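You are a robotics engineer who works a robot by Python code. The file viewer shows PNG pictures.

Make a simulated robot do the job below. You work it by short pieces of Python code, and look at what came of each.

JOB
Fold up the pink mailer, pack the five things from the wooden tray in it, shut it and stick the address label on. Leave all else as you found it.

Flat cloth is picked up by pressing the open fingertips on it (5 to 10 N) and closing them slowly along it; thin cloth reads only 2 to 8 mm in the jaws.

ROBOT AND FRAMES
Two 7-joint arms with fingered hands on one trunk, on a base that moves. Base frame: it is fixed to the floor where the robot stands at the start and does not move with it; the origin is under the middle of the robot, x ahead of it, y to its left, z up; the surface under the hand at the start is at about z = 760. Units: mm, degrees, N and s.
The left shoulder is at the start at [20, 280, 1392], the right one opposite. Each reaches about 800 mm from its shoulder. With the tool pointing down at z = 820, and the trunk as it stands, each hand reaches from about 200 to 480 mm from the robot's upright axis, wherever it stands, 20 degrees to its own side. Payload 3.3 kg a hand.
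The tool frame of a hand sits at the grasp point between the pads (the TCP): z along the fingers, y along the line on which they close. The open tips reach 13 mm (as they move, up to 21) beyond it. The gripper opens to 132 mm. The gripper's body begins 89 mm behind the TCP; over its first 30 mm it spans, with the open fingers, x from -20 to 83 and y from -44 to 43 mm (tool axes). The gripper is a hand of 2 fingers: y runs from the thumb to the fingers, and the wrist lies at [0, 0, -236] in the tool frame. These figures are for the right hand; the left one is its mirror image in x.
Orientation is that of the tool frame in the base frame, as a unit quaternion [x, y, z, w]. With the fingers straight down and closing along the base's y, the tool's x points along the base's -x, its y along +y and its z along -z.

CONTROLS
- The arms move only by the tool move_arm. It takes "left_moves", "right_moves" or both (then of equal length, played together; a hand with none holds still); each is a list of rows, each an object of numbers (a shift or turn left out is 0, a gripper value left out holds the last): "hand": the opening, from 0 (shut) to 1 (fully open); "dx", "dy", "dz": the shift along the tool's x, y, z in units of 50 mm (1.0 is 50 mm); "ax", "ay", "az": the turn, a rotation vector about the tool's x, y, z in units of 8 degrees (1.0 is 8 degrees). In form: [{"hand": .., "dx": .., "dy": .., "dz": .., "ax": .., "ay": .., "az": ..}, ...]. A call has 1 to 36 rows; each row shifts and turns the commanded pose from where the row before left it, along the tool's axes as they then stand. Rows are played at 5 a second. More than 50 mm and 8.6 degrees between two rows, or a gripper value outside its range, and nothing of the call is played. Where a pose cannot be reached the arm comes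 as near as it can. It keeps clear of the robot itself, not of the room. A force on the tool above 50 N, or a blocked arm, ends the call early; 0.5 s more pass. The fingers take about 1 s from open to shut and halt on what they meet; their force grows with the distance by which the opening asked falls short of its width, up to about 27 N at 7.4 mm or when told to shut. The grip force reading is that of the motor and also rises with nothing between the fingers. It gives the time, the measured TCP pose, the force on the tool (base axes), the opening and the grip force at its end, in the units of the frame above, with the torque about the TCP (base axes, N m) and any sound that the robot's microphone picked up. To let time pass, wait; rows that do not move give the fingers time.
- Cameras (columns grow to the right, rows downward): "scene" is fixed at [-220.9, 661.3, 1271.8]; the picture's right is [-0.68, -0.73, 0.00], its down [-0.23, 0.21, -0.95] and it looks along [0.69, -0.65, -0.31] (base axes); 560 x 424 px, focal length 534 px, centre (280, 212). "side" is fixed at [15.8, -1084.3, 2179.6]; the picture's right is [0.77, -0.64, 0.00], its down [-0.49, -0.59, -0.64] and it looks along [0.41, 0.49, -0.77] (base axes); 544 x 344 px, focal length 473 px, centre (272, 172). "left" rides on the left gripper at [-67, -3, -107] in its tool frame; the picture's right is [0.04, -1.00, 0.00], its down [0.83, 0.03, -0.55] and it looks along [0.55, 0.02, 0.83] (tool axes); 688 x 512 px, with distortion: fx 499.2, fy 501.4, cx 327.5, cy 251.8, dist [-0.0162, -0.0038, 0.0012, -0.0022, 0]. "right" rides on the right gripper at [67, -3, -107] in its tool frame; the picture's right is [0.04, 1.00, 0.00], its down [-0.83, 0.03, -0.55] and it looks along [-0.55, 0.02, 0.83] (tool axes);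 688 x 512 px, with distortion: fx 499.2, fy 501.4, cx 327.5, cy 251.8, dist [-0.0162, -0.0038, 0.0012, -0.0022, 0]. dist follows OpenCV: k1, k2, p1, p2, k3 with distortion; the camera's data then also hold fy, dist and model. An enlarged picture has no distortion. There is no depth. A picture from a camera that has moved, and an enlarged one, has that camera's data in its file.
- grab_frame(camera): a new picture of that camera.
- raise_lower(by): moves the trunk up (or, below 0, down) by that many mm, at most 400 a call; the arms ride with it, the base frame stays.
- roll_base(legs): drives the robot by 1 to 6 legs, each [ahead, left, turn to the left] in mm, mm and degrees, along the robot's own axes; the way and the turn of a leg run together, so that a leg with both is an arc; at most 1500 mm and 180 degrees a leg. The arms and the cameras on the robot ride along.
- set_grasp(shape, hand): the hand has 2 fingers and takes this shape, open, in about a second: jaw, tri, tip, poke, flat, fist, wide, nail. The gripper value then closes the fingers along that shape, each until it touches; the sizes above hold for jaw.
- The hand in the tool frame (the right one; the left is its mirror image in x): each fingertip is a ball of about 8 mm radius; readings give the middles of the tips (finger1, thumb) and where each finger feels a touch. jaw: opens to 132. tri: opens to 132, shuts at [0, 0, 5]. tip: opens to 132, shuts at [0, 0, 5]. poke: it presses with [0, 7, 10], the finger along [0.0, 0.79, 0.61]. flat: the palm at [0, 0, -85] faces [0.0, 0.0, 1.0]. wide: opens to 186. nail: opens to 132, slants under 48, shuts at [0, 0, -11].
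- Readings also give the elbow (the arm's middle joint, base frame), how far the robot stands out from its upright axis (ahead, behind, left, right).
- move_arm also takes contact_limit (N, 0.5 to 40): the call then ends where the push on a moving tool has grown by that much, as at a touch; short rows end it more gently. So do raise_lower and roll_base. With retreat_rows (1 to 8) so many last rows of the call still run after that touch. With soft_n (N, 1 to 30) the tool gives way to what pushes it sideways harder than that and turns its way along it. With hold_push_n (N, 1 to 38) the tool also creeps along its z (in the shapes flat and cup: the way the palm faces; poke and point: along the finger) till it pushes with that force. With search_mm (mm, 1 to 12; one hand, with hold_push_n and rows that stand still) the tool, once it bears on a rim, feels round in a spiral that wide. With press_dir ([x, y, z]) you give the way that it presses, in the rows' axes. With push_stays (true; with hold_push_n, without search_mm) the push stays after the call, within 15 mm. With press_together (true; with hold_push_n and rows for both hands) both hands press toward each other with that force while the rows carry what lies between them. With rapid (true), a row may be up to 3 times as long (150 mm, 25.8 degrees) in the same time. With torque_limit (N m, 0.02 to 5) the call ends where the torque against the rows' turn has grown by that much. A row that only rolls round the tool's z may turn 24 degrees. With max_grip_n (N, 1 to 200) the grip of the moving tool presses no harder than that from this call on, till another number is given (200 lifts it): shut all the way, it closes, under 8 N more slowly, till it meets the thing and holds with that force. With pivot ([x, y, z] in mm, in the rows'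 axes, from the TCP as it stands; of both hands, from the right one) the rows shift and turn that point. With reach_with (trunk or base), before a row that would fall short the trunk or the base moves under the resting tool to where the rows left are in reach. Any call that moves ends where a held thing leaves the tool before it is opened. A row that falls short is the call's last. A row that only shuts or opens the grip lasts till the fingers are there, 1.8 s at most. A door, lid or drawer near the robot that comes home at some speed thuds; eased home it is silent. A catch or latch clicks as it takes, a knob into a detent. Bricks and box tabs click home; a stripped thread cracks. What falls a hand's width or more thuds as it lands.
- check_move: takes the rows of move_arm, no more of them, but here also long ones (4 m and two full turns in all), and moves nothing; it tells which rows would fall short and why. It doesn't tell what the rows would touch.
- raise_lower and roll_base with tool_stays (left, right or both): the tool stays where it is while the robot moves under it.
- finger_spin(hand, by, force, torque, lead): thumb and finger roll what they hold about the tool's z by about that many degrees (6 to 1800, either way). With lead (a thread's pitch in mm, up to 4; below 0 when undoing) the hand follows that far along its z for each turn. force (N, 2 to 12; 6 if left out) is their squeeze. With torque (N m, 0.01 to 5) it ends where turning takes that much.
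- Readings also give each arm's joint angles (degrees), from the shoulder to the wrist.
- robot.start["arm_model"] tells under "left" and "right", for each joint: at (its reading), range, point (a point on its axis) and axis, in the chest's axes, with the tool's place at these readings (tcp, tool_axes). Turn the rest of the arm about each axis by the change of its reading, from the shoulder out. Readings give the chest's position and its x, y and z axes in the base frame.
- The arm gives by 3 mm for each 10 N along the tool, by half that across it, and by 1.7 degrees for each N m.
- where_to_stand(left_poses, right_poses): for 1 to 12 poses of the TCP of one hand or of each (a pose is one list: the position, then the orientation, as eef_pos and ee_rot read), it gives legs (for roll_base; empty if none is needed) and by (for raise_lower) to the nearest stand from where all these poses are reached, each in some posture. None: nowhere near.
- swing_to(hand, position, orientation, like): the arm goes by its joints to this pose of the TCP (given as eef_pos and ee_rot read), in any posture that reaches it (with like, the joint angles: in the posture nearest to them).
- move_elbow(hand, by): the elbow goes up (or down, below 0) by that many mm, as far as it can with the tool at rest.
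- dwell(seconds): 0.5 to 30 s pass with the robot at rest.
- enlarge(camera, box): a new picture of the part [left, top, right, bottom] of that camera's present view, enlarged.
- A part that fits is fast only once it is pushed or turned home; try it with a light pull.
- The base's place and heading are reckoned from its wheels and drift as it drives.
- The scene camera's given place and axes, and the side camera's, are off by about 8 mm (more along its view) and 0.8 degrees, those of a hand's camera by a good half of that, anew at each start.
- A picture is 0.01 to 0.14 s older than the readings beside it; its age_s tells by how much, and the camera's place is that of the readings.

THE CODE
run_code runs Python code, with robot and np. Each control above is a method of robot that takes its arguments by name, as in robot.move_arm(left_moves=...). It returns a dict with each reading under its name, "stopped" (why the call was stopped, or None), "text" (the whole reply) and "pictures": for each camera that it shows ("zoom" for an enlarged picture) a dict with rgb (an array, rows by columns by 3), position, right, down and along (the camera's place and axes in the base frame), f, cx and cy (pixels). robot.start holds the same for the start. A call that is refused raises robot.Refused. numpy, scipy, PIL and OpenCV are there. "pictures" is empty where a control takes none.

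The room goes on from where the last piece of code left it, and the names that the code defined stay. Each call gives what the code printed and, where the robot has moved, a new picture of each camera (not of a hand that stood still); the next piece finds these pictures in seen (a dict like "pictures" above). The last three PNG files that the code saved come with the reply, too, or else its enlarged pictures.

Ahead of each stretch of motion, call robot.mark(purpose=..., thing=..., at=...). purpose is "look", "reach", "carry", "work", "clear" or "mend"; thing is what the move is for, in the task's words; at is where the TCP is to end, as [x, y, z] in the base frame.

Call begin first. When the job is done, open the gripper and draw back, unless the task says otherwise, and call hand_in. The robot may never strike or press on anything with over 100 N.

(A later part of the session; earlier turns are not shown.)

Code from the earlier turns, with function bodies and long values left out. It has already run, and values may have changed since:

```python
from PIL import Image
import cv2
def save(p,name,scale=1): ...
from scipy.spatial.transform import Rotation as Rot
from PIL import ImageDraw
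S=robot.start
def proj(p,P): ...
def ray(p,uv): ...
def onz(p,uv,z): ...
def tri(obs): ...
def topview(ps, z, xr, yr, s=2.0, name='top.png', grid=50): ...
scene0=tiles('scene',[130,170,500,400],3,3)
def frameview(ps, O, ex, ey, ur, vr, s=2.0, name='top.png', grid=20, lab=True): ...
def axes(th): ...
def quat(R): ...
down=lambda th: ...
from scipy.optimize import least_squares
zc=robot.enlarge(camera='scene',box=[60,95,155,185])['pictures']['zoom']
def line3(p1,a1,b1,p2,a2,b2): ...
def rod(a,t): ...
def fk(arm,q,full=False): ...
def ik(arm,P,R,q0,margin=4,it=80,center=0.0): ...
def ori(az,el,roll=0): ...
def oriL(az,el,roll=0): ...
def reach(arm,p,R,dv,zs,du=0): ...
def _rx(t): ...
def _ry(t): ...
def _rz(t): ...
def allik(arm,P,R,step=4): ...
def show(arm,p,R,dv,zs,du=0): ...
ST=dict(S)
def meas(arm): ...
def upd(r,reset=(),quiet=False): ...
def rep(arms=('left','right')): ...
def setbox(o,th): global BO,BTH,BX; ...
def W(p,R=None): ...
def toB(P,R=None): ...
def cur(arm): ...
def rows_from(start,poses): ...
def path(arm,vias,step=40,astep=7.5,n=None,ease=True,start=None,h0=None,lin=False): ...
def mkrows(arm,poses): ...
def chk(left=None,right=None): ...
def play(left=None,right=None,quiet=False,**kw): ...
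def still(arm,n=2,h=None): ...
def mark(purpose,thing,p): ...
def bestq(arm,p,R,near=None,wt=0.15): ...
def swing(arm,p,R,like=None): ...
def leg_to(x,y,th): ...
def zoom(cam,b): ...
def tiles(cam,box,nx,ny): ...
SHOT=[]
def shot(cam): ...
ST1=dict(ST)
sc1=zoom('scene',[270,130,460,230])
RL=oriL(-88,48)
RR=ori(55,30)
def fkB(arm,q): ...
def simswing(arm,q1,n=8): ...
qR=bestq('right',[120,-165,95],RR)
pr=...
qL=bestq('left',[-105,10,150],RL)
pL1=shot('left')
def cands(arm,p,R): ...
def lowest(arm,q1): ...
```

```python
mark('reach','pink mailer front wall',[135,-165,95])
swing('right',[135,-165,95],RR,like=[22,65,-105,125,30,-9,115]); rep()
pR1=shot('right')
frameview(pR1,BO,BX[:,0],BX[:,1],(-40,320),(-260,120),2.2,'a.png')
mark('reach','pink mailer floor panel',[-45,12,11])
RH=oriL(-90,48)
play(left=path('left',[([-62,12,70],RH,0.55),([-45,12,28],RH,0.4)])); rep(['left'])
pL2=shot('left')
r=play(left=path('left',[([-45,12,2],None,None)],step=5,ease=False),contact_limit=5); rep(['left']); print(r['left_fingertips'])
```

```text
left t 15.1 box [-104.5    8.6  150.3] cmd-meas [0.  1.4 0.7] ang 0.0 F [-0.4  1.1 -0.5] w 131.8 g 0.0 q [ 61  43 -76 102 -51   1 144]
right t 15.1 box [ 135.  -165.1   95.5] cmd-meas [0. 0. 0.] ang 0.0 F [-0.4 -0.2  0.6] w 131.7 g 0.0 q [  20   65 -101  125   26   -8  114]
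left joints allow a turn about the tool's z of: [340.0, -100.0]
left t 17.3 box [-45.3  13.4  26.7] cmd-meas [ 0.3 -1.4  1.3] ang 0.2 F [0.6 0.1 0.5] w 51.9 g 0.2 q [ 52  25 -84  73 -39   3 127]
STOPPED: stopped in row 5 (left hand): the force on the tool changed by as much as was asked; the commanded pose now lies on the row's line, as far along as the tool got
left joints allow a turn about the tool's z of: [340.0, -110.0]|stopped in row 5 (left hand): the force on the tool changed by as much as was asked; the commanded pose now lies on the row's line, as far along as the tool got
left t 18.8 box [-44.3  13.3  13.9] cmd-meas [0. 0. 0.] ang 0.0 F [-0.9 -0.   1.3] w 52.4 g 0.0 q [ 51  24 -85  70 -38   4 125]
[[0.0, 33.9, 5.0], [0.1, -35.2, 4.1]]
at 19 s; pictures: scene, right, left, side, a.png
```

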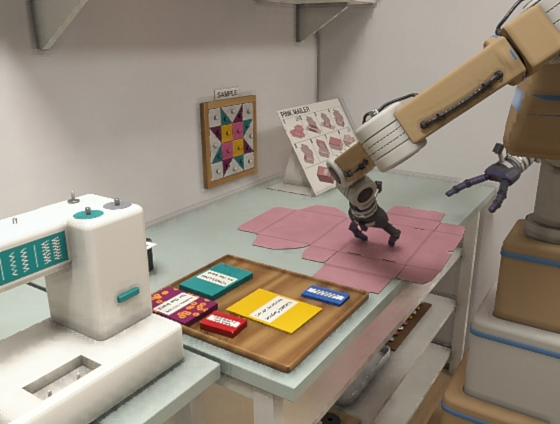

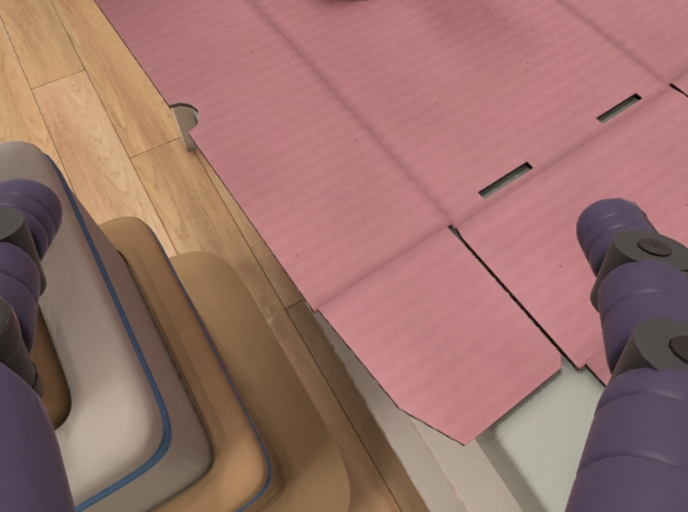

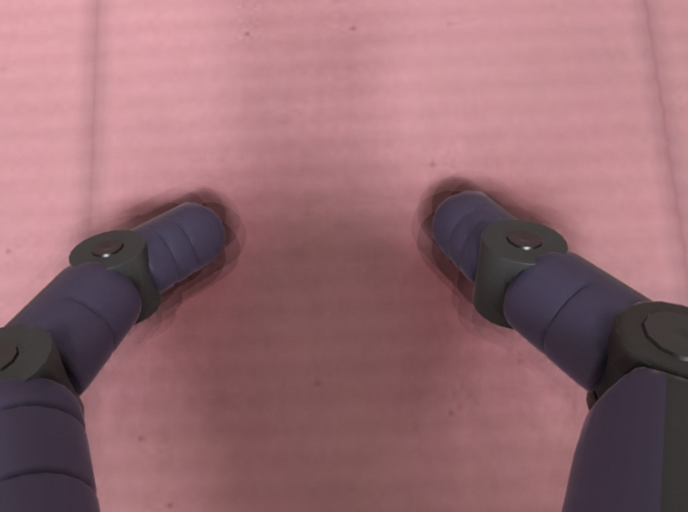

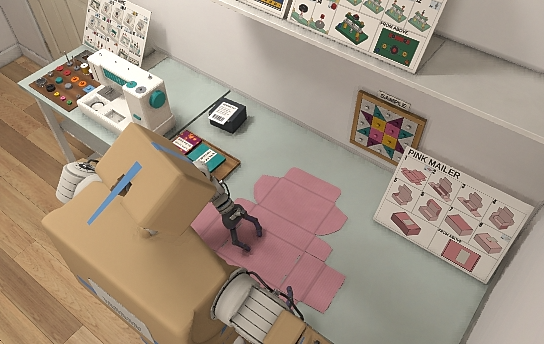

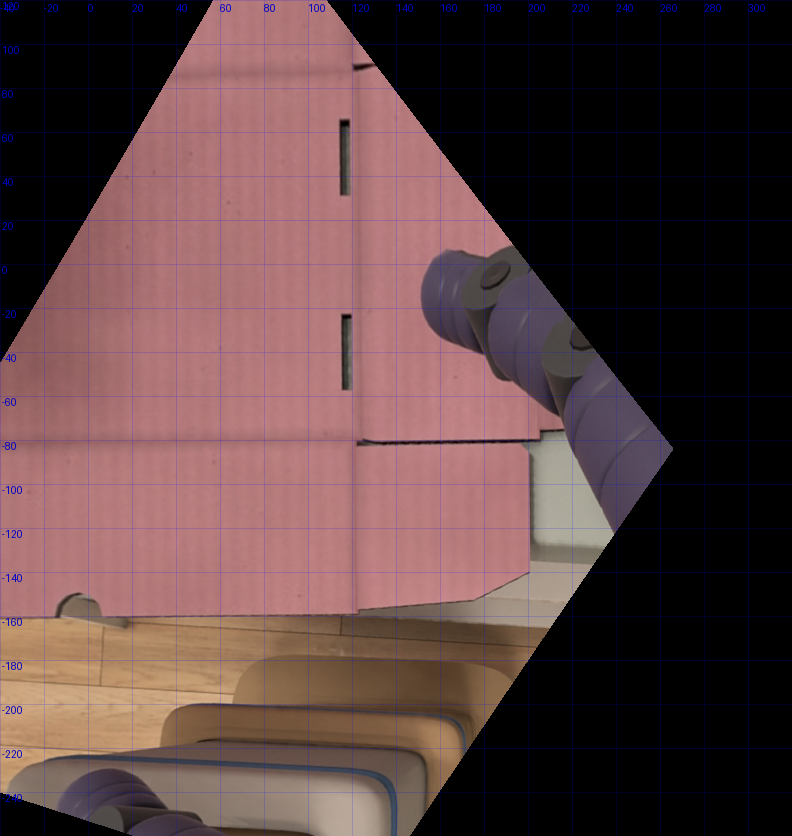

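```python
pL3=shot('left')
def camtool(p):
    P,R=p['tcp']; q=dict(p); q['position']=R.T@(p['position']-P)
    for k in('right','down','along'): q[k]=R.T@p[k]
    return q
def onx(p,uv,x):
    d=ray(p,uv); return p['position']+d*(x-p['position'][0])/d[0]
c=camtool(pL3); print(c['position'],c['along'])
print('52:',[onx(c,uv,-11).round(1) for uv in [(106,247),(524,239),(-5,352),(690,327)]], 'tips',proj(c,np.array(ST['left_fingertips'])).round(1))
c=camtool(pL1); print('132:',[onx(c,uv,-11).round(1) for uv in [(0,262),(668,236),(700,347)]],proj(c,np.array(S['left_fingertips'])).round(1))
c=camtool(pR1); print('132R:',[onx(c,uv,11).round(1) for uv in [(654,247),(695,346)]],proj(c,np.array(S['right_fingertips'])).round(1))
z=zoom('scene',[335,190,425,258]); save(z,'a.png',1.6)
z=zoom('side',[195,185,285,262]); save(z,'b.png',1.6)
```

```text
[ -66.68403842   -1.051796   -109.01528675] [0.55344603 0.02496946 0.83253316]
52: [array([-11. ,  48.4, -20.7]), array([-11. , -38.8, -22.8]), array([-11. ,  55.1, -51.2]), array([-11. , -56.6, -50. ])] tips [[207.5 227. ]
 [469.4 220.4]]
132: [array([-11. ,  66.7, -26.6]), array([-11. , -66.1, -25.9]), array([-11. , -53.7, -56. ])] [[ 55.5 230.1]
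 [619.7 209.3]]
132R: [array([ 11. ,  70. , -16.7]), array([ 11. ,  60.1, -46.9])] [[607.5 238.3]
 [ 29.9 216.9]]
at 19 s; pictures: a.png, b.png
```

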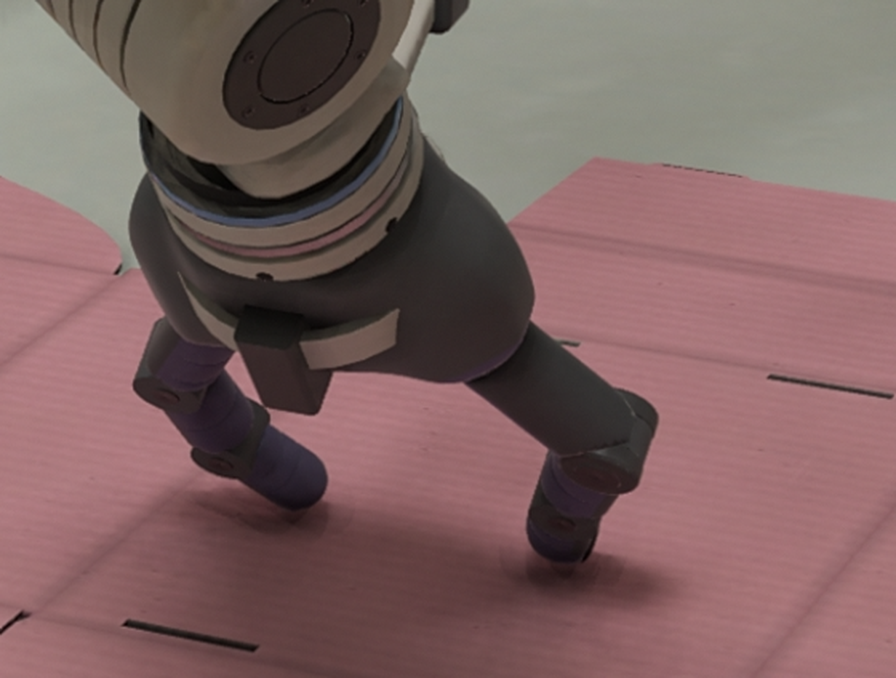

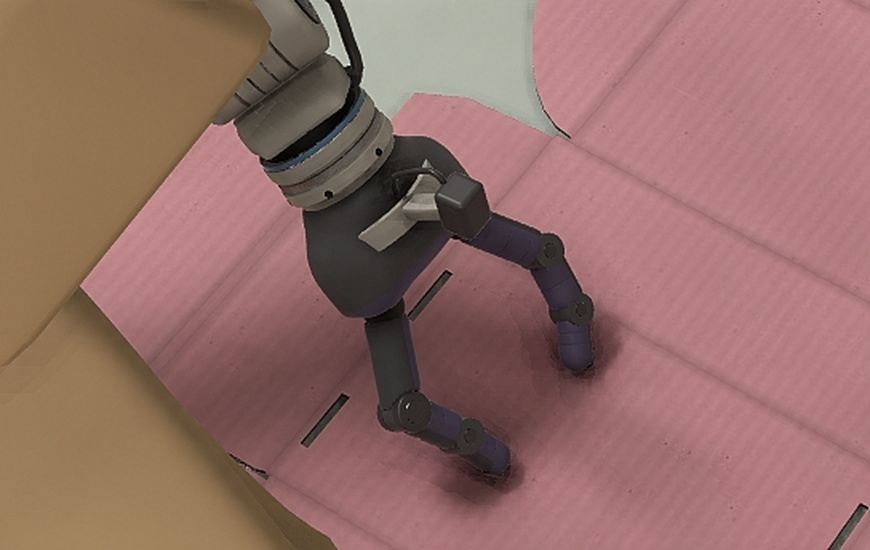

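```python
oldBO=BO.copy(); setbox(W([-5,2,2]),17.8)
lib3=r'''
def blank_model():
    Pn={}
    Pn['base']=(None,None,None,[(-128,-81),(128,-81),(128,81),(-128,81)])
    Pn['front']=('base',(0,-81),(0,-1),[(-125,-81),(125,-81),(125,-159),(-125,-159)])
    Pn['back']=('base',(0,81),(0,1),[(-125,81),(125,81),(125,159),(-125,159)])
    Pn['lid']=('back',(0,159),(0,1),[(-117,159),(117,159),(117,319),(-117,319)])
    Pn['tuck']=('lid',(0,319),(0,1),[(-112,319),(112,319),(112,372),(106,385),(94,390),(-94,390),(-106,385),(-112,372)])
    for s,n in((1,'R'),(-1,'L')):
        m=lambda L:[(s*a,b) for a,b in L]
        Pn['fe'+n]=('front',(s*125,0),(s,0),m([(125,-84),(198,-84),(202,-88),(202,-141),(178,-153),(125,-157)]))
        Pn['be'+n]=('back',(s*125,0),(s,0),m([(125,84),(198,84),(202,88),(202,141),(178,153),(125,157)]))
        Pn['wing'+n]=('lid',(s*117,0),(s,0),m([(117,161),(130,163),(144,171),(158,185),(172,205),(185,228),(185,287),(117,312)]))
        Pn['side'+n]=('base',(s*128,0),(s,0),m([(128,-81),(136,-83),(206,-83),(206,83),(136,83),(128,81)]))
        Pn['strip'+n]=('side'+n,(s*206,0),(s,0),m([(206,-79),(213,-79),(213,79),(206,79)]))
        Pn['in'+n]=('strip'+n,(s*213,0),(s,0),m([(213,-79),(288,-77),(288,-59),(290.5,-58),(290.5,-29),(288,-28),(288,28),(290.5,29),(290.5,58),(288,59),(288,77),(213,79)]))
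    return Pn
PN=blank_model(); ANG={}
def pframes(ang=None):
    ang={**ANG,**(ang or {})}; T={}
    for k,(par,hp,d,poly) in PN.items():
        if par is None: T[k]=(np.eye(3),np.zeros(3)); continue
        R,t=T[par]; ax=np.cross([d[0],d[1],0],[0,0,1.]); Ri=rod(ax,np.radians(ang.get(k,0))); h=np.array([hp[0],hp[1],-1.])
        T[k]=(R@Ri,R@(h-Ri@h)+t)
    return T
def ppt(k,uv,off=0,ang=None):
    R,t=pframes(ang)[k]; return R@np.array([uv[0],uv[1],-1.+off])+t
def overlay(p,ang=None,name=None,scale=1.5,only=None,hands=()):
    im=Image.fromarray(p['rgb']); im=im.resize((int(im.width*scale),int(im.height*scale)),Image.LANCZOS); d=ImageDraw.Draw(im); T=pframes(ang); pc=cal(p)
    for k,(par,hp,dd,poly) in PN.items():
        if only and k not in only: continue
        R,t=T[k]; pts=np.array([[a,b,-1.] for a,b in poly+poly[:1]]); pts=np.vstack([np.linspace(pts[i],pts[i+1],12) for i in range(len(poly))])
        uv=proj(pc,(pts@R.T+t)@BX.T+BO)*scale
        for i in range(len(uv)-1):
            if abs(uv[i:i+2]).max()<5000: d.line([tuple(uv[i]),tuple(uv[i+1])],fill=(0,255,0),width=1)
    if name: im.save(name)
    return im
def cal(p): return p
FG={0:[(33,-88),(42,-41),(24,-15),(8.5,5)],52:[(33,-88),(57,-47),(46,-17),(34.5,5)],132:[(33,-88),(60,-48),(70,-19),(74.5,5)]}
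def handpts(arm,width):
    ks=sorted(FG); J=np.array([[np.interp(width,ks,[FG[k][j][c] for k in ks]) for c in(0,1)] for j in range(4)])
    pts=[];rad=[];nm=[]
    for s,fn in((1,'f'),(-1,'t')):
        for j,(r0,r1) in enumerate(((11,11),(10.5,9.5),(9.5,8.3))):
            for a in np.linspace(0,1,6):
                y,z=J[j]*(1-a)+J[j+1]*a; pts.append([0,s*y,z]); rad.append(r0+(r1-r0)*a); nm.append(fn+str(j)+'.%d'%(a*5))
    for z in(-108,-125):
        for y in(-24,0,24): pts.append([0,y,z]);rad.append(23);nm.append('palm')
    sx=1 if arm=='right' else -1
    pts.append([sx*70,-3,-112]);rad.append(17);nm.append('cam');pts.append([sx*42,0,-120]);rad.append(10);nm.append('cam');pts.append([-sx*27,0,-108]);rad.append(11);nm.append('clip')
    for z,r in((-150,33),(-175,33),(-200,36),(-236,50)): pts.append([0,0,z]);rad.append(r);nm.append('wrist')
    return np.array(pts,float),np.array(rad),nm
def dist_poly(X,poly):
    poly=np.array(poly,float); A=poly;Bq=np.roll(poly,-1,0); x=X[:,None,:2]; e=Bq-A
    t=np.clip(((x-A)*e).sum(-1)/(e*e).sum(-1),0,1); d=np.linalg.norm(x-(A+t[...,None]*e),axis=-1).min(1)
    c=((A[:,1]>x[...,1])!=(Bq[:,1]>x[...,1]))&(x[...,0]<A[:,0]+(x[...,1]-A[:,1])*e[:,0]/np.where(e[:,1]==0,1e-9,e[:,1]))
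    ins=c.sum(1)%2==1
    return np.hypot(np.where(ins,0,d),X[:,2]+1)
def gaps(arm,p,R,h,ang=None,lim=12,skip=()):
    pts,rad,nm=handpts(arm,h*132); X=pts@R.T+p; out={}
    for k,(Rk,tk) in pframes(ang).items():
        if k in skip: continue
        d=dist_poly((X-tk)@Rk,PN[k][3])-rad-1; i=d.argmin()
        if d[i]<lim: out[k]=(round(float(d[i]),1),nm[i])
    d=np.hypot(np.maximum(X[:,2]+2,0),np.maximum(TEDGE(X[:,0])-X[:,1],0))-rad; i=d.argmin()
    if d[i]<lim: out['table']=(round(float(d[i]),1),nm[i])
    return out
def handgap(pl,Rl,hl,pr,Rr,hr):
    a,ra,na=handpts('left',hl*132); b,rb,nb=handpts('right',hr*132)
    d=np.linalg.norm((a@Rl.T+pl)[:,None]-(b@Rr.T+pr)[None],axis=-1)-ra[:,None]-rb[None]; i,j=np.unravel_index(d.argmin(),d.shape)
    return round(float(d[i,j]),1),na[i],nb[j]
'''
exec(lib3)
TEDGE=lambda u:-116-0.07*u
RF=ori(52,30,40); print(RF.round(2))
tipo=RF@[0,8.5,5]
def fpose(al,r=64,u=45):
    return ppt('front',(u,-81-r),-9.3,{'front':al})-tipo
for al in(0,15,30,45,60,75,90,105,115):
    p=fpose(al); print(al,p.round(0),gaps('right',p,RF,0,{'front':al}),bestq('right',p,RF,ST['right_joint angles']),handgap(*cur('left'),0.4,p,RF,0))
print(gaps('left',*cur('left'),0.4,{'front':115}))
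```

```text
[[ 0.09  0.72 -0.68]
 [ 0.74  0.41  0.53]
 [ 0.66 -0.56 -0.5 ]]
0 [  42. -151.   -3.] {'front': (-9.2, 'f0.4'), 'feR': (6.7, 'f0.3')} (array([-22.,  23., -36.,  99., -14.,  -7., 128.]), 44, array([ 356., -458.,  243.])) (128.5, 't2.1', 't2.5')
15 [  42. -151.   14.] {'front': (-8.8, 't2.4'), 'feR': (7.7, 'f0.3')} (array([-20.,  27., -41., 103.,  -9., -10., 132.]), 40, array([ 375., -450.,  248.])) (126.8, 't1.5', 't2.5')
30 [  42. -147.   30.] {'front': (-6.2, 't2.4'), 'feR': (9.9, 'f0.3')} (array([-17.,  31., -47., 108.,  -5., -13., 136.]), 36, array([ 392., -436.,  252.])) (123.4, 't1.5', 't2.5')
45 [  42. -139.   45.] {'front': (-1.8, 't2.4')} (array([-12.,  34., -53., 111.,  -1., -16., 140.]), 32, array([ 407., -417.,  256.])) (118.6, 't1.5', 't2.5')
60 [  42. -127.   57.] {'front': (0.0, 'f2.5')} (array([-14.,  32., -46., 113.,  -7., -18., 140.]), 31, array([ 399., -423.,  252.])) (112.2, 't1.4', 't2.5')
75 [  42. -113.   66.] {'front': (0.0, 'f2.5')} (array([-15.,  29., -39., 113., -14., -21., 140.]), 31, array([ 385., -427.,  247.])) (105.0, 't1.4', 't2.5')
90 [ 42. -96.  70.] {'front': (-0.0, 'f2.5')} (array([-15.,  25., -33., 113., -21., -22., 140.]), 31, array([ 369., -426.,  239.])) (97.2, 't1.4', 't2.5')
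105 [ 42. -80.  70.] {'front': (0.0, 'f2.5')} (array([-17.,  15., -21., 110., -34., -25., 136.]), 34, array([ 328., -432.,  228.])) (89.1, 't1.5', 't2.5')
115 [ 42. -68.  68.] {'front': (-0.0, 'f2.5')} (array([-15.,  14., -20., 108., -35., -25., 136.]), 36, array([ 323., -423.,  225.])) (83.8, 't1.5', 't2.5')
{'base': (-0.1, 't2.5'), 'front': (0.4, 't0.5'), 'table': (1.9, 't2.5')}
at 19 s; pictures: none, as the robot has not moved
```

```python
def press(arm,F,n=3,dirB=(0,0,-1)):
    p,R=cur(arm); r=play(**{arm:still(arm,n)},hold_push_n=F,press_dir=[float(x) for x in R.T@np.array(dirB,float)],push_stays=True); return r
app=path('right',[([80,-192,25],RF,0.0),([50,-186,-22],RF,0.0),([42,-150,-21],RF,0.0)],step=30)
print([gaps('right',p,R,h,lim=6) for p,R,h in app])
chk(right=app)
mark('work','pink mailer floor panel',cur('left')[0])
press('left',8); rep(['left'])
```

```text
[{}, {}, {}, {}, {}, {}, {}, {}, {}, {'front': (-4.2, 't2.1')}]
right_moves 10 every row is in reach
right fingertips at the last pose, as now bent (base frame): [[428.0, -531.0, 699.0], [338.0, -447.0, 781.0]]
left joints allow a turn about the tool's z of: [340.0, -110.0]
left t 19.6 box [-39.   11.4  11.7] cmd-meas [0. 0. 0.] ang 0.0 F [-0.5 -0.   7.4] w 52.9 g 0.1 q [ 51  24 -85  70 -38   4 125]
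at 20 s; pictures: scene, side
```

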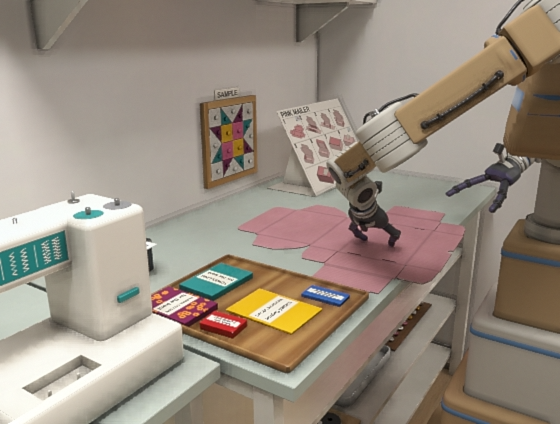

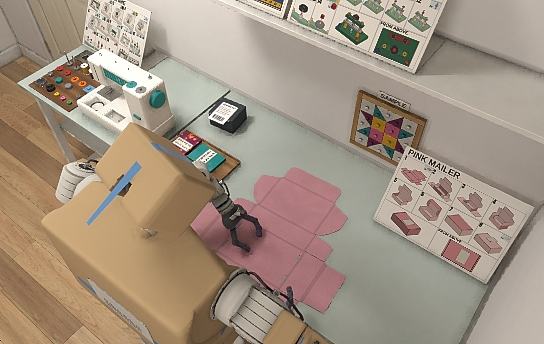

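```python
app=path('right',[([85,-192,40],RF,0.0),([50,-186,-20],RF,0.0),([42,-152,-21],RF,0.0)],step=28)
app=[(p,R,0.0) for p,R,h in app]
mark('reach','pink mailer front wall',app[-1][0])
play(right=app); rep(['right']); pR2=shot('right')
arc=[(fpose(a)+[0,0,-max(0,12*(1-a/45))],RF,0.0) for a in (10,22,35,48,61,74,86,96,104,108)]
mark('work','pink mailer front wall',arc[-1][0])
r=play(right=arc+[arc[-1]]*3); rep(); print(r['text'])
pR3=shot('right'); overlay(pR3,{'front':108},'a.png')
```

```text
right joints allow a turn about the tool's z of: [70.0, -350.0]
right t 22.2 box [  40.5 -153.2  -20.3] cmd-meas [ 1.5  1.2 -0.7] ang 0.4 F [-0.1 -0.6 -0.1] w 74.8 g 0.0 q [ 11  35 -95  93  28  -7 155]
right joints allow a turn about the tool's z of: [10.0, -350.0]
left t 25.6 box [-39.6  12.7  12.7] cmd-meas [ 0.6 -1.3 -1. ] ang 0.3 F [-0.8  1.4  9.2] w 50.5 g 0.1 q [ 51  23 -85  70 -38   5 125]
right t 25.6 box [ 43.  -77.6  69.4] cmd-meas [-0.8  1.4  0.6] ang 0.4 F [0.1 0.5 0.6] w 3.9 g 0.1 q [ 25  41 -91 111  16 -22 163]
time: 25.6
left_eef_pos: [511.4, -366.0, 776.7]
left_ee_rot: [0.552, 0.751, -0.215, 0.29]
left_contact_force: [1.1, 1.2, 9.2]
left_mean force: [0.11, 0.04, 6.96]
left_still pressing with: 8
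left_moment: [-0.08, 0.11, 0.02]
left_width: 50.5
left_grasp_force: 0.1
left_shape: jaw
left_fingertips: [[0.4, 30.2, 5.3], [0.1, -35.2, 4.1]]
left_touch: [[4.9, 31.3, 14.2], [5.3, -39.6, 13.8]]
left_joint angles: [50.8, 23.3, -84.6, 69.7, -38.4, 4.8, 124.9]
left_elbow: [287.3, -88.6, 1097.3]
right_eef_pos: [450.7, -472.3, 833.4]
right_ee_rot: [0.836, 0.225, 0.289, -0.408]
right_contact_force: [0.5, 0.1, 0.6]
right_mean force: [0.0, 0.13, -0.4]
right_moment: [0.03, 0.05, 0.02]
right_width: 3.9
right_grasp_force: 0.1
right_shape: jaw
right_fingertips: [[1.1, 4.5, 5.2], [-0.9, -15.7, 5.7]]
right_joint angles: [24.6, 41.4, -91.1, 111.1, 16.5, -21.6, 162.6]
right_elbow: [379.0, -911.6, 1056.7]
right joints allow a turn about the tool's z of: [10.0, -350.0]
trunk travel left (down, up): [-553.0, 208.0]
robot x, y, heading: [152.1, -506.0, 14.5]
stands out: [450.0, 284.0, 437.0, 512.0]
chest position: [155.9, -502.0, 1272.2]
chest axes: [[0.9687, 0.2479, -0.0125], [-0.2479, 0.9688, 0.0003], [0.0122, 0.0028, 0.9999]]
at 26 s; pictures: scene, right, side, a.png
```

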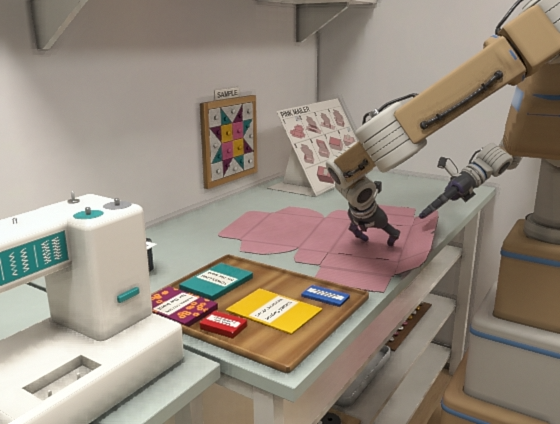

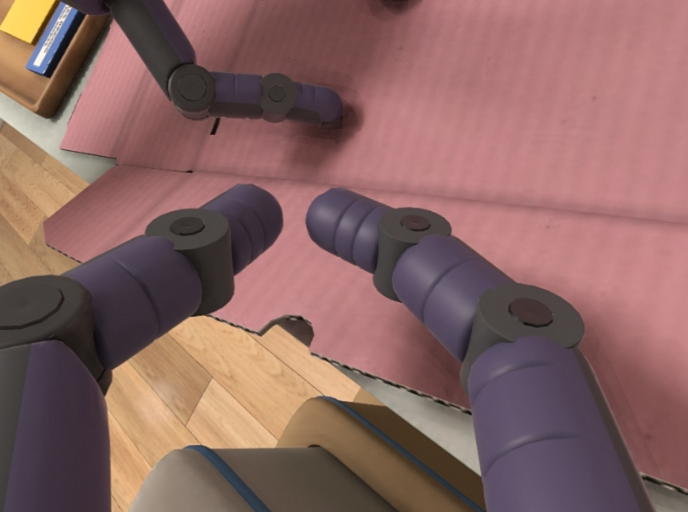

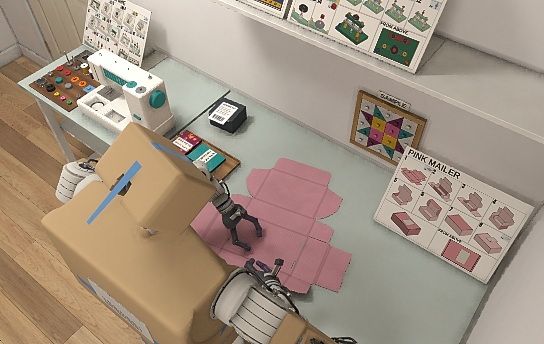

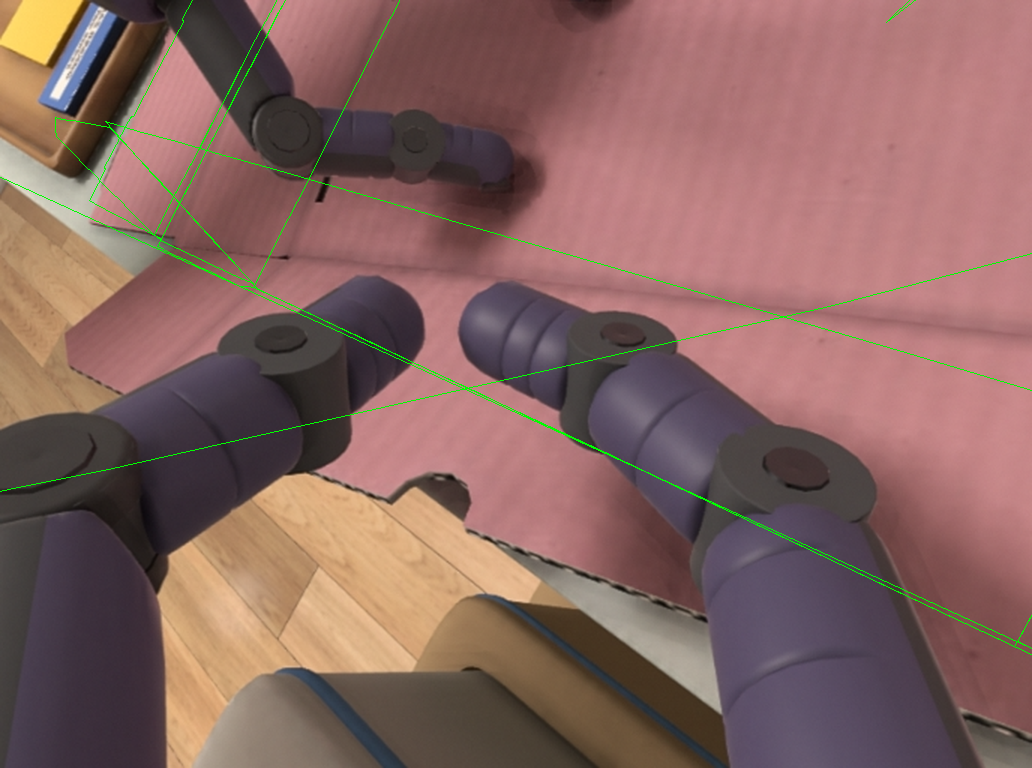

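```python
overlay(pR2,{},'a.png',1.2)
z=zoom('scene',[210,170,460,310]); save(z,'b.png',2)
zs=tiles('side',[190,150,370,310],2,2)
frameview(zs,BO+[0,-10,0],BX[:,0],BX[:,1],(-360,360),(-200,440),1.5,'c.png')
```

```text
at 26 s; pictures: a.png, b.png, c.png
```

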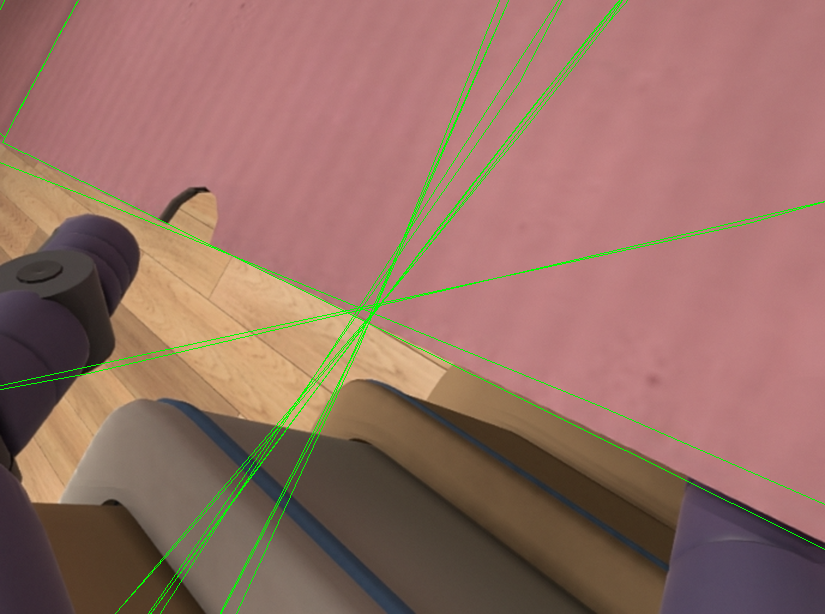

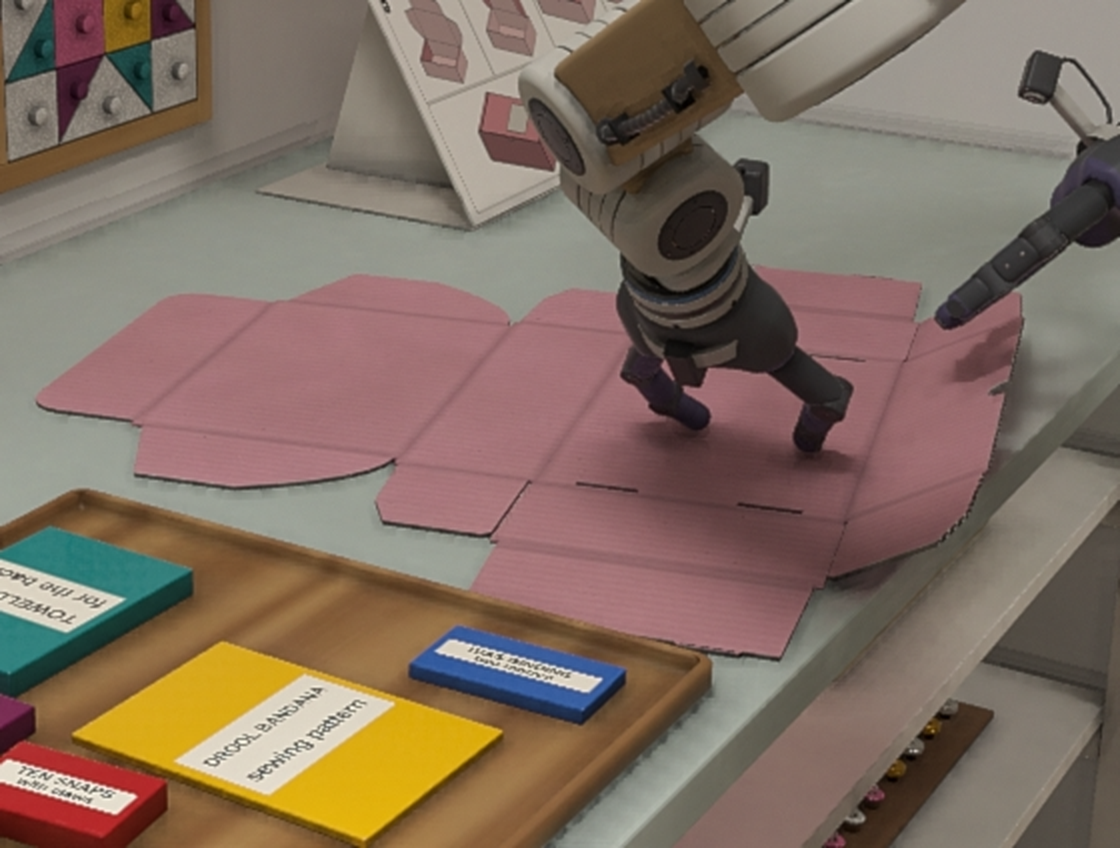

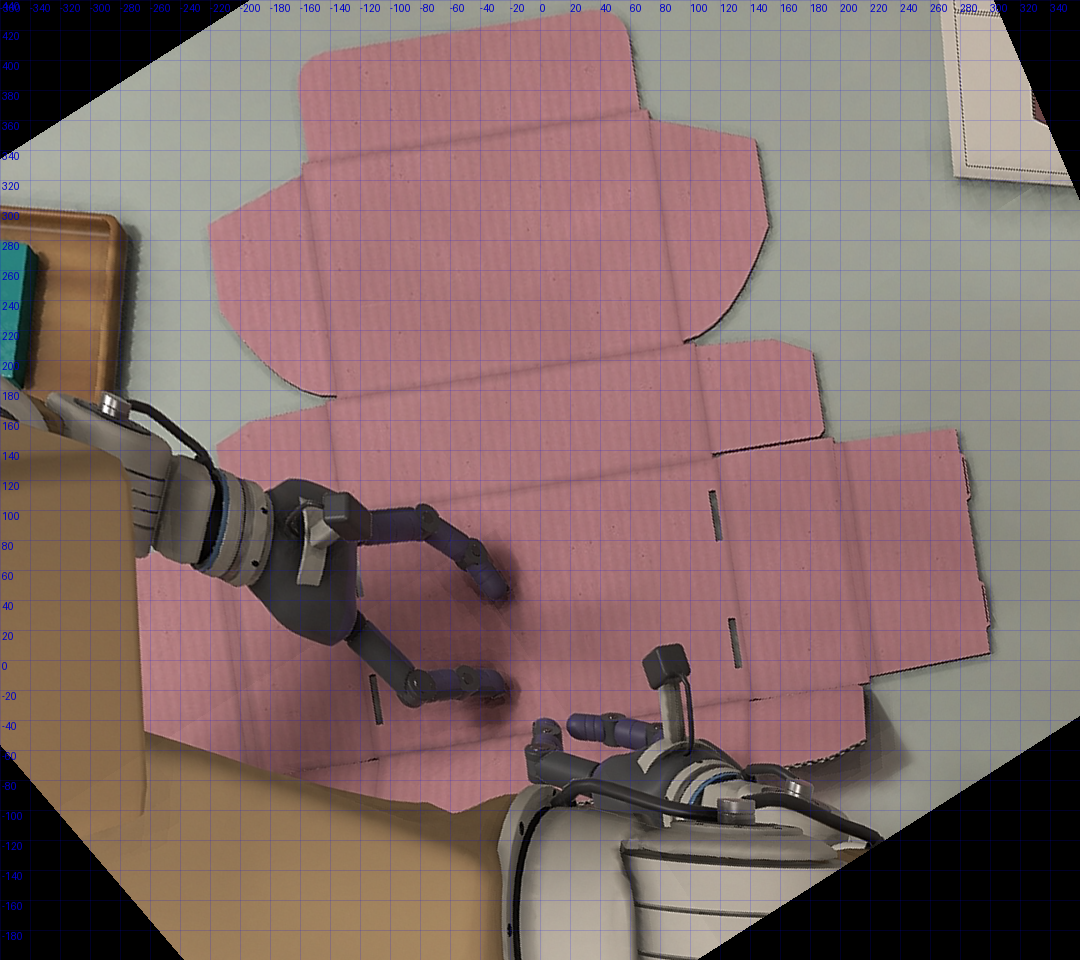

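```python
def tip_outline(p,c0,dirv,half=75,r0=30):
    im=cv2.GaussianBlur(p['rgb'].astype(np.float32),(0,0),0.7); pts=[]
    a0=np.arctan2(dirv[1],dirv[0])
    for a in a0+np.radians(np.linspace(-half,half,13)):
        rs=np.arange(r0*0.6,r0*1.5,0.25); xs=c0[0]+rs*np.cos(a); ys=c0[1]+rs*np.sin(a)
        if xs.min()<1 or xs.max()>686: continue
        v=cv2.remap(im[...,0],(xs-0.5).astype(np.float32)[None],(ys-0.5).astype(np.float32)[None],cv2.INTER_LINEAR)[0]
        k=np.gradient(v).argmax(); pts.append((xs[k],ys[k]))
    return np.array(pts)
BALL=[]
tL0=np.array(ST1['left_fingertips']);tR0=np.array(ST1['right_fingertips'])
for p,tips,cs,ds,rs in ((pL1,tL0,[(41,243),(620,220)],[(0.6,-0.8),(-0.5,-0.85)],(32,33)),(pL2,np.array([[0,34.2,4.8],[0,-35.1,4.4]]),[(198,232),(462,221)],[(0.8,-0.5),(-0.7,-0.7)],(30,30)),
   (pR1,tR0,[(610,232),(29,213)],[(-0.5,-0.85),(0.5,-0.85)],(33,33)),(pR3,np.array([[1.1,4.5,5.2],[-0.9,-15.7,5.7]]),[(337,219),(251,216)],[(-0.85,-0.5),(0.8,-0.6)],(30,31))):
    for t,c,d,r0 in zip(tips,cs,ds,rs): BALL.append((p,t,tip_outline(p,c,d,r0=r0)))
ims=[]
for p,t,o in BALL:
    c=o.mean(0); x0,y0=int(np.clip(c[0]-50,0,588)),int(c[1]-40); im=Image.fromarray(p['rgb'][y0:y0+100,x0:x0+100]).resize((250,250),Image.LANCZOS); d=ImageDraw.Draw(im)
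    for x,y in o: d.ellipse([(x-x0)*2.5-1.5,(y-y0)*2.5-1.5,(x-x0)*2.5+1.5,(y-y0)*2.5+1.5],fill=(0,255,0))
    ims.append(np.array(im))
Image.fromarray(np.vstack([np.hstack(ims[:4]),np.hstack(ims[4:])])).save('a.png')
e17=axes(17.3)
frameview(scene0,[545,-445,762],*axes(17.3),(-330,330),(-190,440),1.7,'b.png')
```

```text
at 26 s; pictures: a.png, b.png
```

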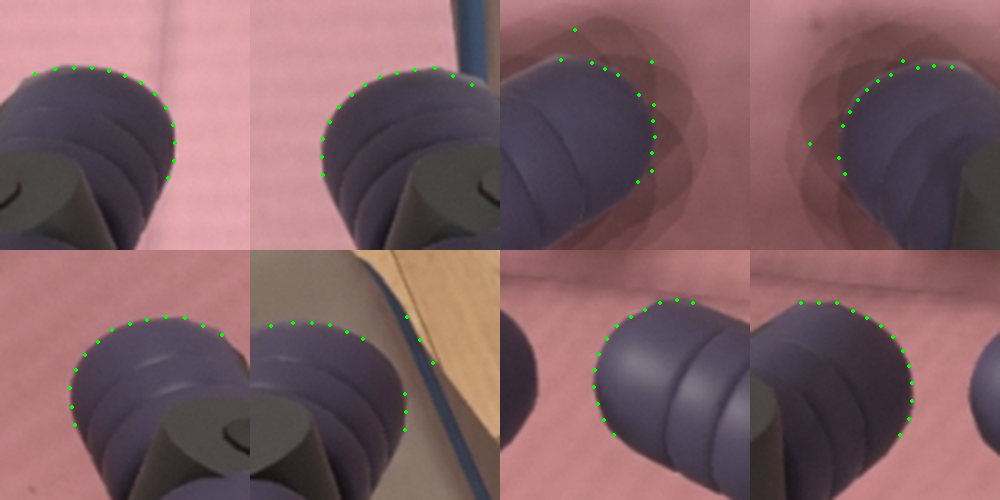

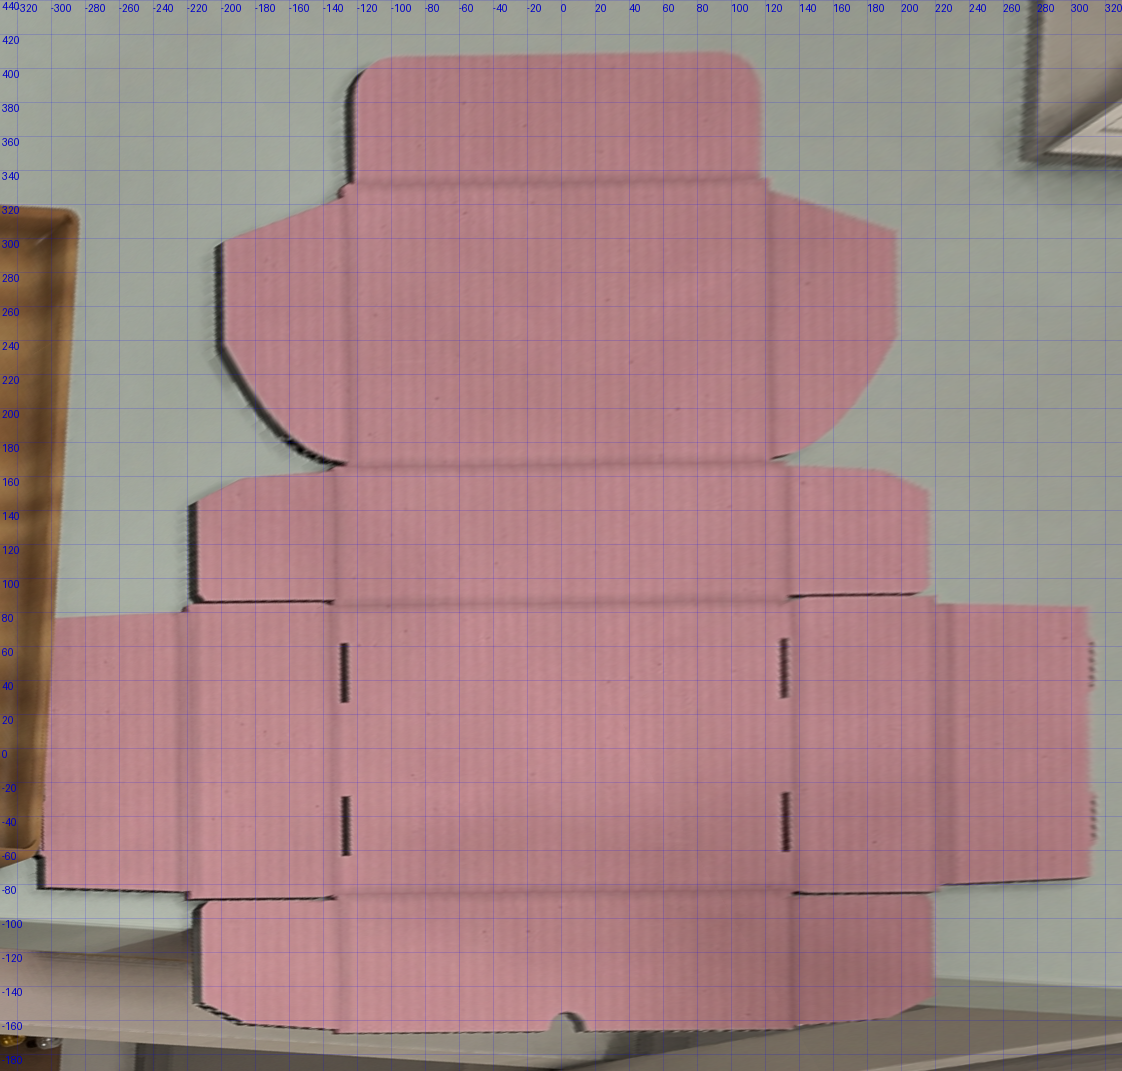

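```python
def rectpt(O_,th,u0,v1,s,px):
    e1,e2=axes(th); return np.array(O_,float)+e1*(u0+px[0]/s)+e2*(v1-px[1]/s)
OBS=[]  # (camname, pic, epoch, ray, point)
def addrect(cam,p,ep,O_,th,u0,v1,s,d):
    for k,px in d.items():
        X=rectpt(O_,th,u0,v1,s,px)-p['position']; OBS.append((cam,p,ep,X/np.linalg.norm(X),k))
pS=dict(S['pictures']['right']); pS['tcp']=(np.array(S['right_eef_pos']),Rot.from_quat(S['right_ee_rot']).as_matrix())
addrect('right',pS,0,[511,-411,762],17,-310,420,2.4,{('slot',-1,1):(445.5,907),('slot',-1,-1):(447.5,1118),('slot',1,1):(1037,900),('wing',-1,1):(282,304),('lid',-1,1):(447,226),('lid',1,1):(1024,219),('ear',-1,1):(247,668),('in',-1,-1):(45,1202),('notch',1,-1):(745,1371),('out',-1,-1):(243,1217),('out',-1,1):(237,813)})
addrect('side',S['pictures']['side'],0,[511,-423,762],16.5,-310,420,2.2,{('slot',-1,1):(422,833),('slot',-1,-1):(423.5,1022),('slot',1,1):(955.5,826.5),('slot',1,-1):(957,1016),('wing',-1,1):(279,297),('wing',1,1):(1093,288),('lid',-1,1):(428,227),('lid',1,1):(944,221),('ear',-1,1):(245,618),('ear',1,1):(1131,608),('ear',-1,-1):(248,1241),('ear',1,-1):(1135,1232),('in',-1,-1):(59,1098),('in',1,-1):(1325,1084),('in',1,1):(1322,752),('notch',1,-1):(691,1252),('out',-1,-1):(238,1112),('out',-1,1):(236,748),('out',1,1):(1142,738),('fw',-1,-1):(417,1278),('fw',1,-1):(967,1272)})
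addrect('scene',S['pictures']['scene'],0,[545,-445,762],17.3,-330,440,1.7,{('slot',-1,1):(344,673),('slot',-1,-1):(346,826),('slot',1,1):(784,668),('slot',1,-1):(786,822),('wing',-1,1):(224,242),('wing',1,1):(896,231),('lid',-1,1):(349,183),('lid',1,1):(769,178),('ear',-1,1):(198,502),('ear',1,1):(929,491),('ear',-1,-1):(203,1002),('ear',1,-1):(935,991),('in',-1,-1):(45,887),('in',1,-1):(1091,878),('in',1,1):(1087,607),('out',-1,-1):(191,899),('out',1,1):(936,596),('fw',-1,-1):(339,1033),('fw',1,-1):(795,1029),('notch',1,-1):(566,1012)})
addrect('left',pL1,1,[511,-413,762],17.3,-260,220,2.2,{('slot',-1,1):(290.5,387),('slot',-1,-1):(292.5,581.5),('notch',1,-1):(568,816),('ear',-1,1):(108,168),('out',-1,1):(98,300),('out',-1,-1):(102,671)})
addrect('right',pR1,1,[511,-413,762],17.3,-40,120,2.2,{('slot',1,1):(345,157.5),('slot',1,-1):(346.5,352),('fw',1,-1):(358,613),('ear',1,-1):(530,572),('out',1,-1):(540,440),('notch',1,-1):(78,593)})
def addpx(cam,p,ep,d,sc=1):
    for k,px in d: OBS.append((cam,p,ep,ray(p,np.array(px)/sc),k))
addpx('right',SHOT[1],1,[(('in',1,1),(379,293.5)),(('ear',1,1),(536,385))])
addpx('left',SHOT[0],1,[(('in',-1,-1),(590.5,89))])
def tipW(st,arm,i): return np.array(st[arm+'_eef_pos'])+Rot.from_quat(st[arm+'_ee_rot']).as_matrix()@np.array(st[arm+'_fingertips'][i])
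addpx('scene',sc1,1,[(tipW(ST1,'left',0),(145,594)),(tipW(ST1,'left',1),(408,457)),(tipW(ST1,'right',0),(870,476)),(tipW(ST1,'right',1),(966,408))],2)
t3=[pL3['tcp'][0]+pL3['tcp'][1]@t for t in ([0,33.9,5],[0.1,-35.2,4.1])]
addpx('side',zoom('side',[195,185,285,262]),1,[(t3[0],(576,356)),(t3[1],(497,460))],1.6)
addpx('scene',zoom('scene',[335,190,425,258]),1,[(t3[0],(302,483)),(t3[1],(556,537))],1.6)
addpx('side',zoom('side',[170,190,260,247]),0,[(tipW(S,'right',1),(627,558)),(tipW(S,'right',0),(298,183))],2)
addpx('side',zoom('side',[20,30,110,87]),0,[(tipW(S,'left',1),(659,537)),(tipW(S,'left',0),(452,302))],2)
addpx('scene',zc,0,[(tipW(S,'left',1),(586,632))],2)
addpx('scene',zoom('scene',[370,110,460,200]),0,[(tipW(S,'right',0),(360,744)),(tipW(S,'right',1),(732,619))],2)
DN=['slot','wing','lid','ear','in','out','fw','notch']; D0=np.array([[121.5,43],[185,287],[117,319],[202,141],[288,77],[206,83],[125,159],[0,149.]])
CAMS=['left','right','scene','side']
def camcorr(cam,p,c):
    A=np.array([p['right'],p['down'],p['along']]).T
    return p['position']+A@c[:3], A@Rot.from_rotvec(np.radians(c[3:])).as_matrix()@A.T
def unpack(x): return dict(zip(CAMS,x[:24].reshape(4,6))),x[24:28],x[28:31],D0+x[31:47].reshape(8,2),x[47]
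def e01(X,g,vec=False):
    R=rod([0,0,1],np.radians(g[2])); c=np.array([511,-413,0.])
    return R@X if vec else R@(X-c)+c+[g[0],g[1],0]
def res(x,verbose=False):
    C,b,g,D,rb=unpack(x); e1,e2=axes(b[3]); r=[]
    for cam,p,ep,d,k in OBS:
        o,Rc=camcorr(cam,p,C[cam]); d=Rc@d
        if ep==0 and cam=='right': o=e01(o,g); d=e01(d,g,True)
        if isinstance(k,tuple):
            a=D[DN.index(k[0])]; X=b[:3]+e1*k[1]*(a[0] if k[0]!='notch' else 0)+e2*k[2]*a[1]; sg=0.6
        else: X=e01(k,g) if ep==0 else k; sg=1.5
        e=np.cross(X-o,d)/sg; r+=list(e)
        if verbose and np.linalg.norm(e)*sg>1.3: print(cam,ep,k,round(np.linalg.norm(e)*sg,1))
    for p,t,out in BALL:
        o,Rc=camcorr(p['cam'],p,C[p['cam']]); X=p['tcp'][0]+p['tcp'][1]@t
        e=[(np.linalg.norm(np.cross(X-o,Rc@d))-rb)/0.8 for d in BR[id(out)]]; r+=e
    for cam in CAMS: r+=list(C[cam][:3]/(4 if cam in('left','right') else 10))+list(C[cam][3:]/(0.45 if cam in('left','right') else 0.8))
    r+=[(b[2]-762.3)/1.0,g[0]/10,g[1]/10,g[2]/1,(rb-8.3)/0.5]+list(x[31:47]/10)
    return np.array(r)
BR={id(o):[ray(p,uv) for uv in o] for p,t,o in BALL}
x0=np.r_[np.zeros(24),509,-408,762,17.8,0,0,0,np.zeros(16),8.3]
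sol=least_squares(res,x0,loss='soft_l1'); CC,b0,g01,DD,rb=unpack(sol.x)
np.set_printoptions(suppress=True,linewidth=160)
print({k:v.round(2) for k,v in CC.items()},b0.round(1),g01.round(2),rb); print(dict(zip(DN,DD.round(1).tolist()))); res(sol.x,True);
```

```text
{'left': array([ 1.89, -3.29,  4.92, -0.4 , -0.08,  0.2 ]), 'right': array([ 1.59,  2.81,  2.68,  0.56, -0.38,  0.28]), 'scene': array([14.22, 11.04,  9.27, -0.28, -0.18,  0.25]), 'side': array([ 4.9 ,  0.58,  1.2 ,  0.39, -0.68, -0.45])} [ 509.7 -409.6  762.6   17.7] [1.3  0.55 0.43] 8.332092881317706
{'slot': [121.9, 43.3], 'wing': [186.0, 288.8], 'lid': [117.8, 320.2], 'ear': [202.4, 141.9], 'in': [289.1, 75.9], 'out': [207.3, 83.1], 'fw': [125.8, 159.9], 'notch': [-0.0, 149.2]}
scene 0 ('ear', 1, -1) 2.6
scene 1 [ 324.23638474  103.06383132 1006.67258043] 2.0
scene 1 [ 361.00164161  -40.50319069 1006.92963866] 1.4
side 1 [ 543.87883792 -359.99084153  772.19884608] 1.6
side 1 [ 477.66005759 -379.74850786  772.78001174] 2.7
scene 1 [ 477.66005759 -379.74850786  772.78001174] 3.3
side 0 [ 381.94154148 -384.40849157  958.24996695] 2.1
scene 0 [ 319.8         397.59074921 1125.54920925] 2.6
scene 0 [ 382.23844258 -235.60948637  957.75207104] 1.5
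scene 0 [ 381.94154148 -384.40849157  958.24996695] 1.9
at 26 s; pictures: 107_zoom.png, 108_zoom.png, 109_zoom.png
```

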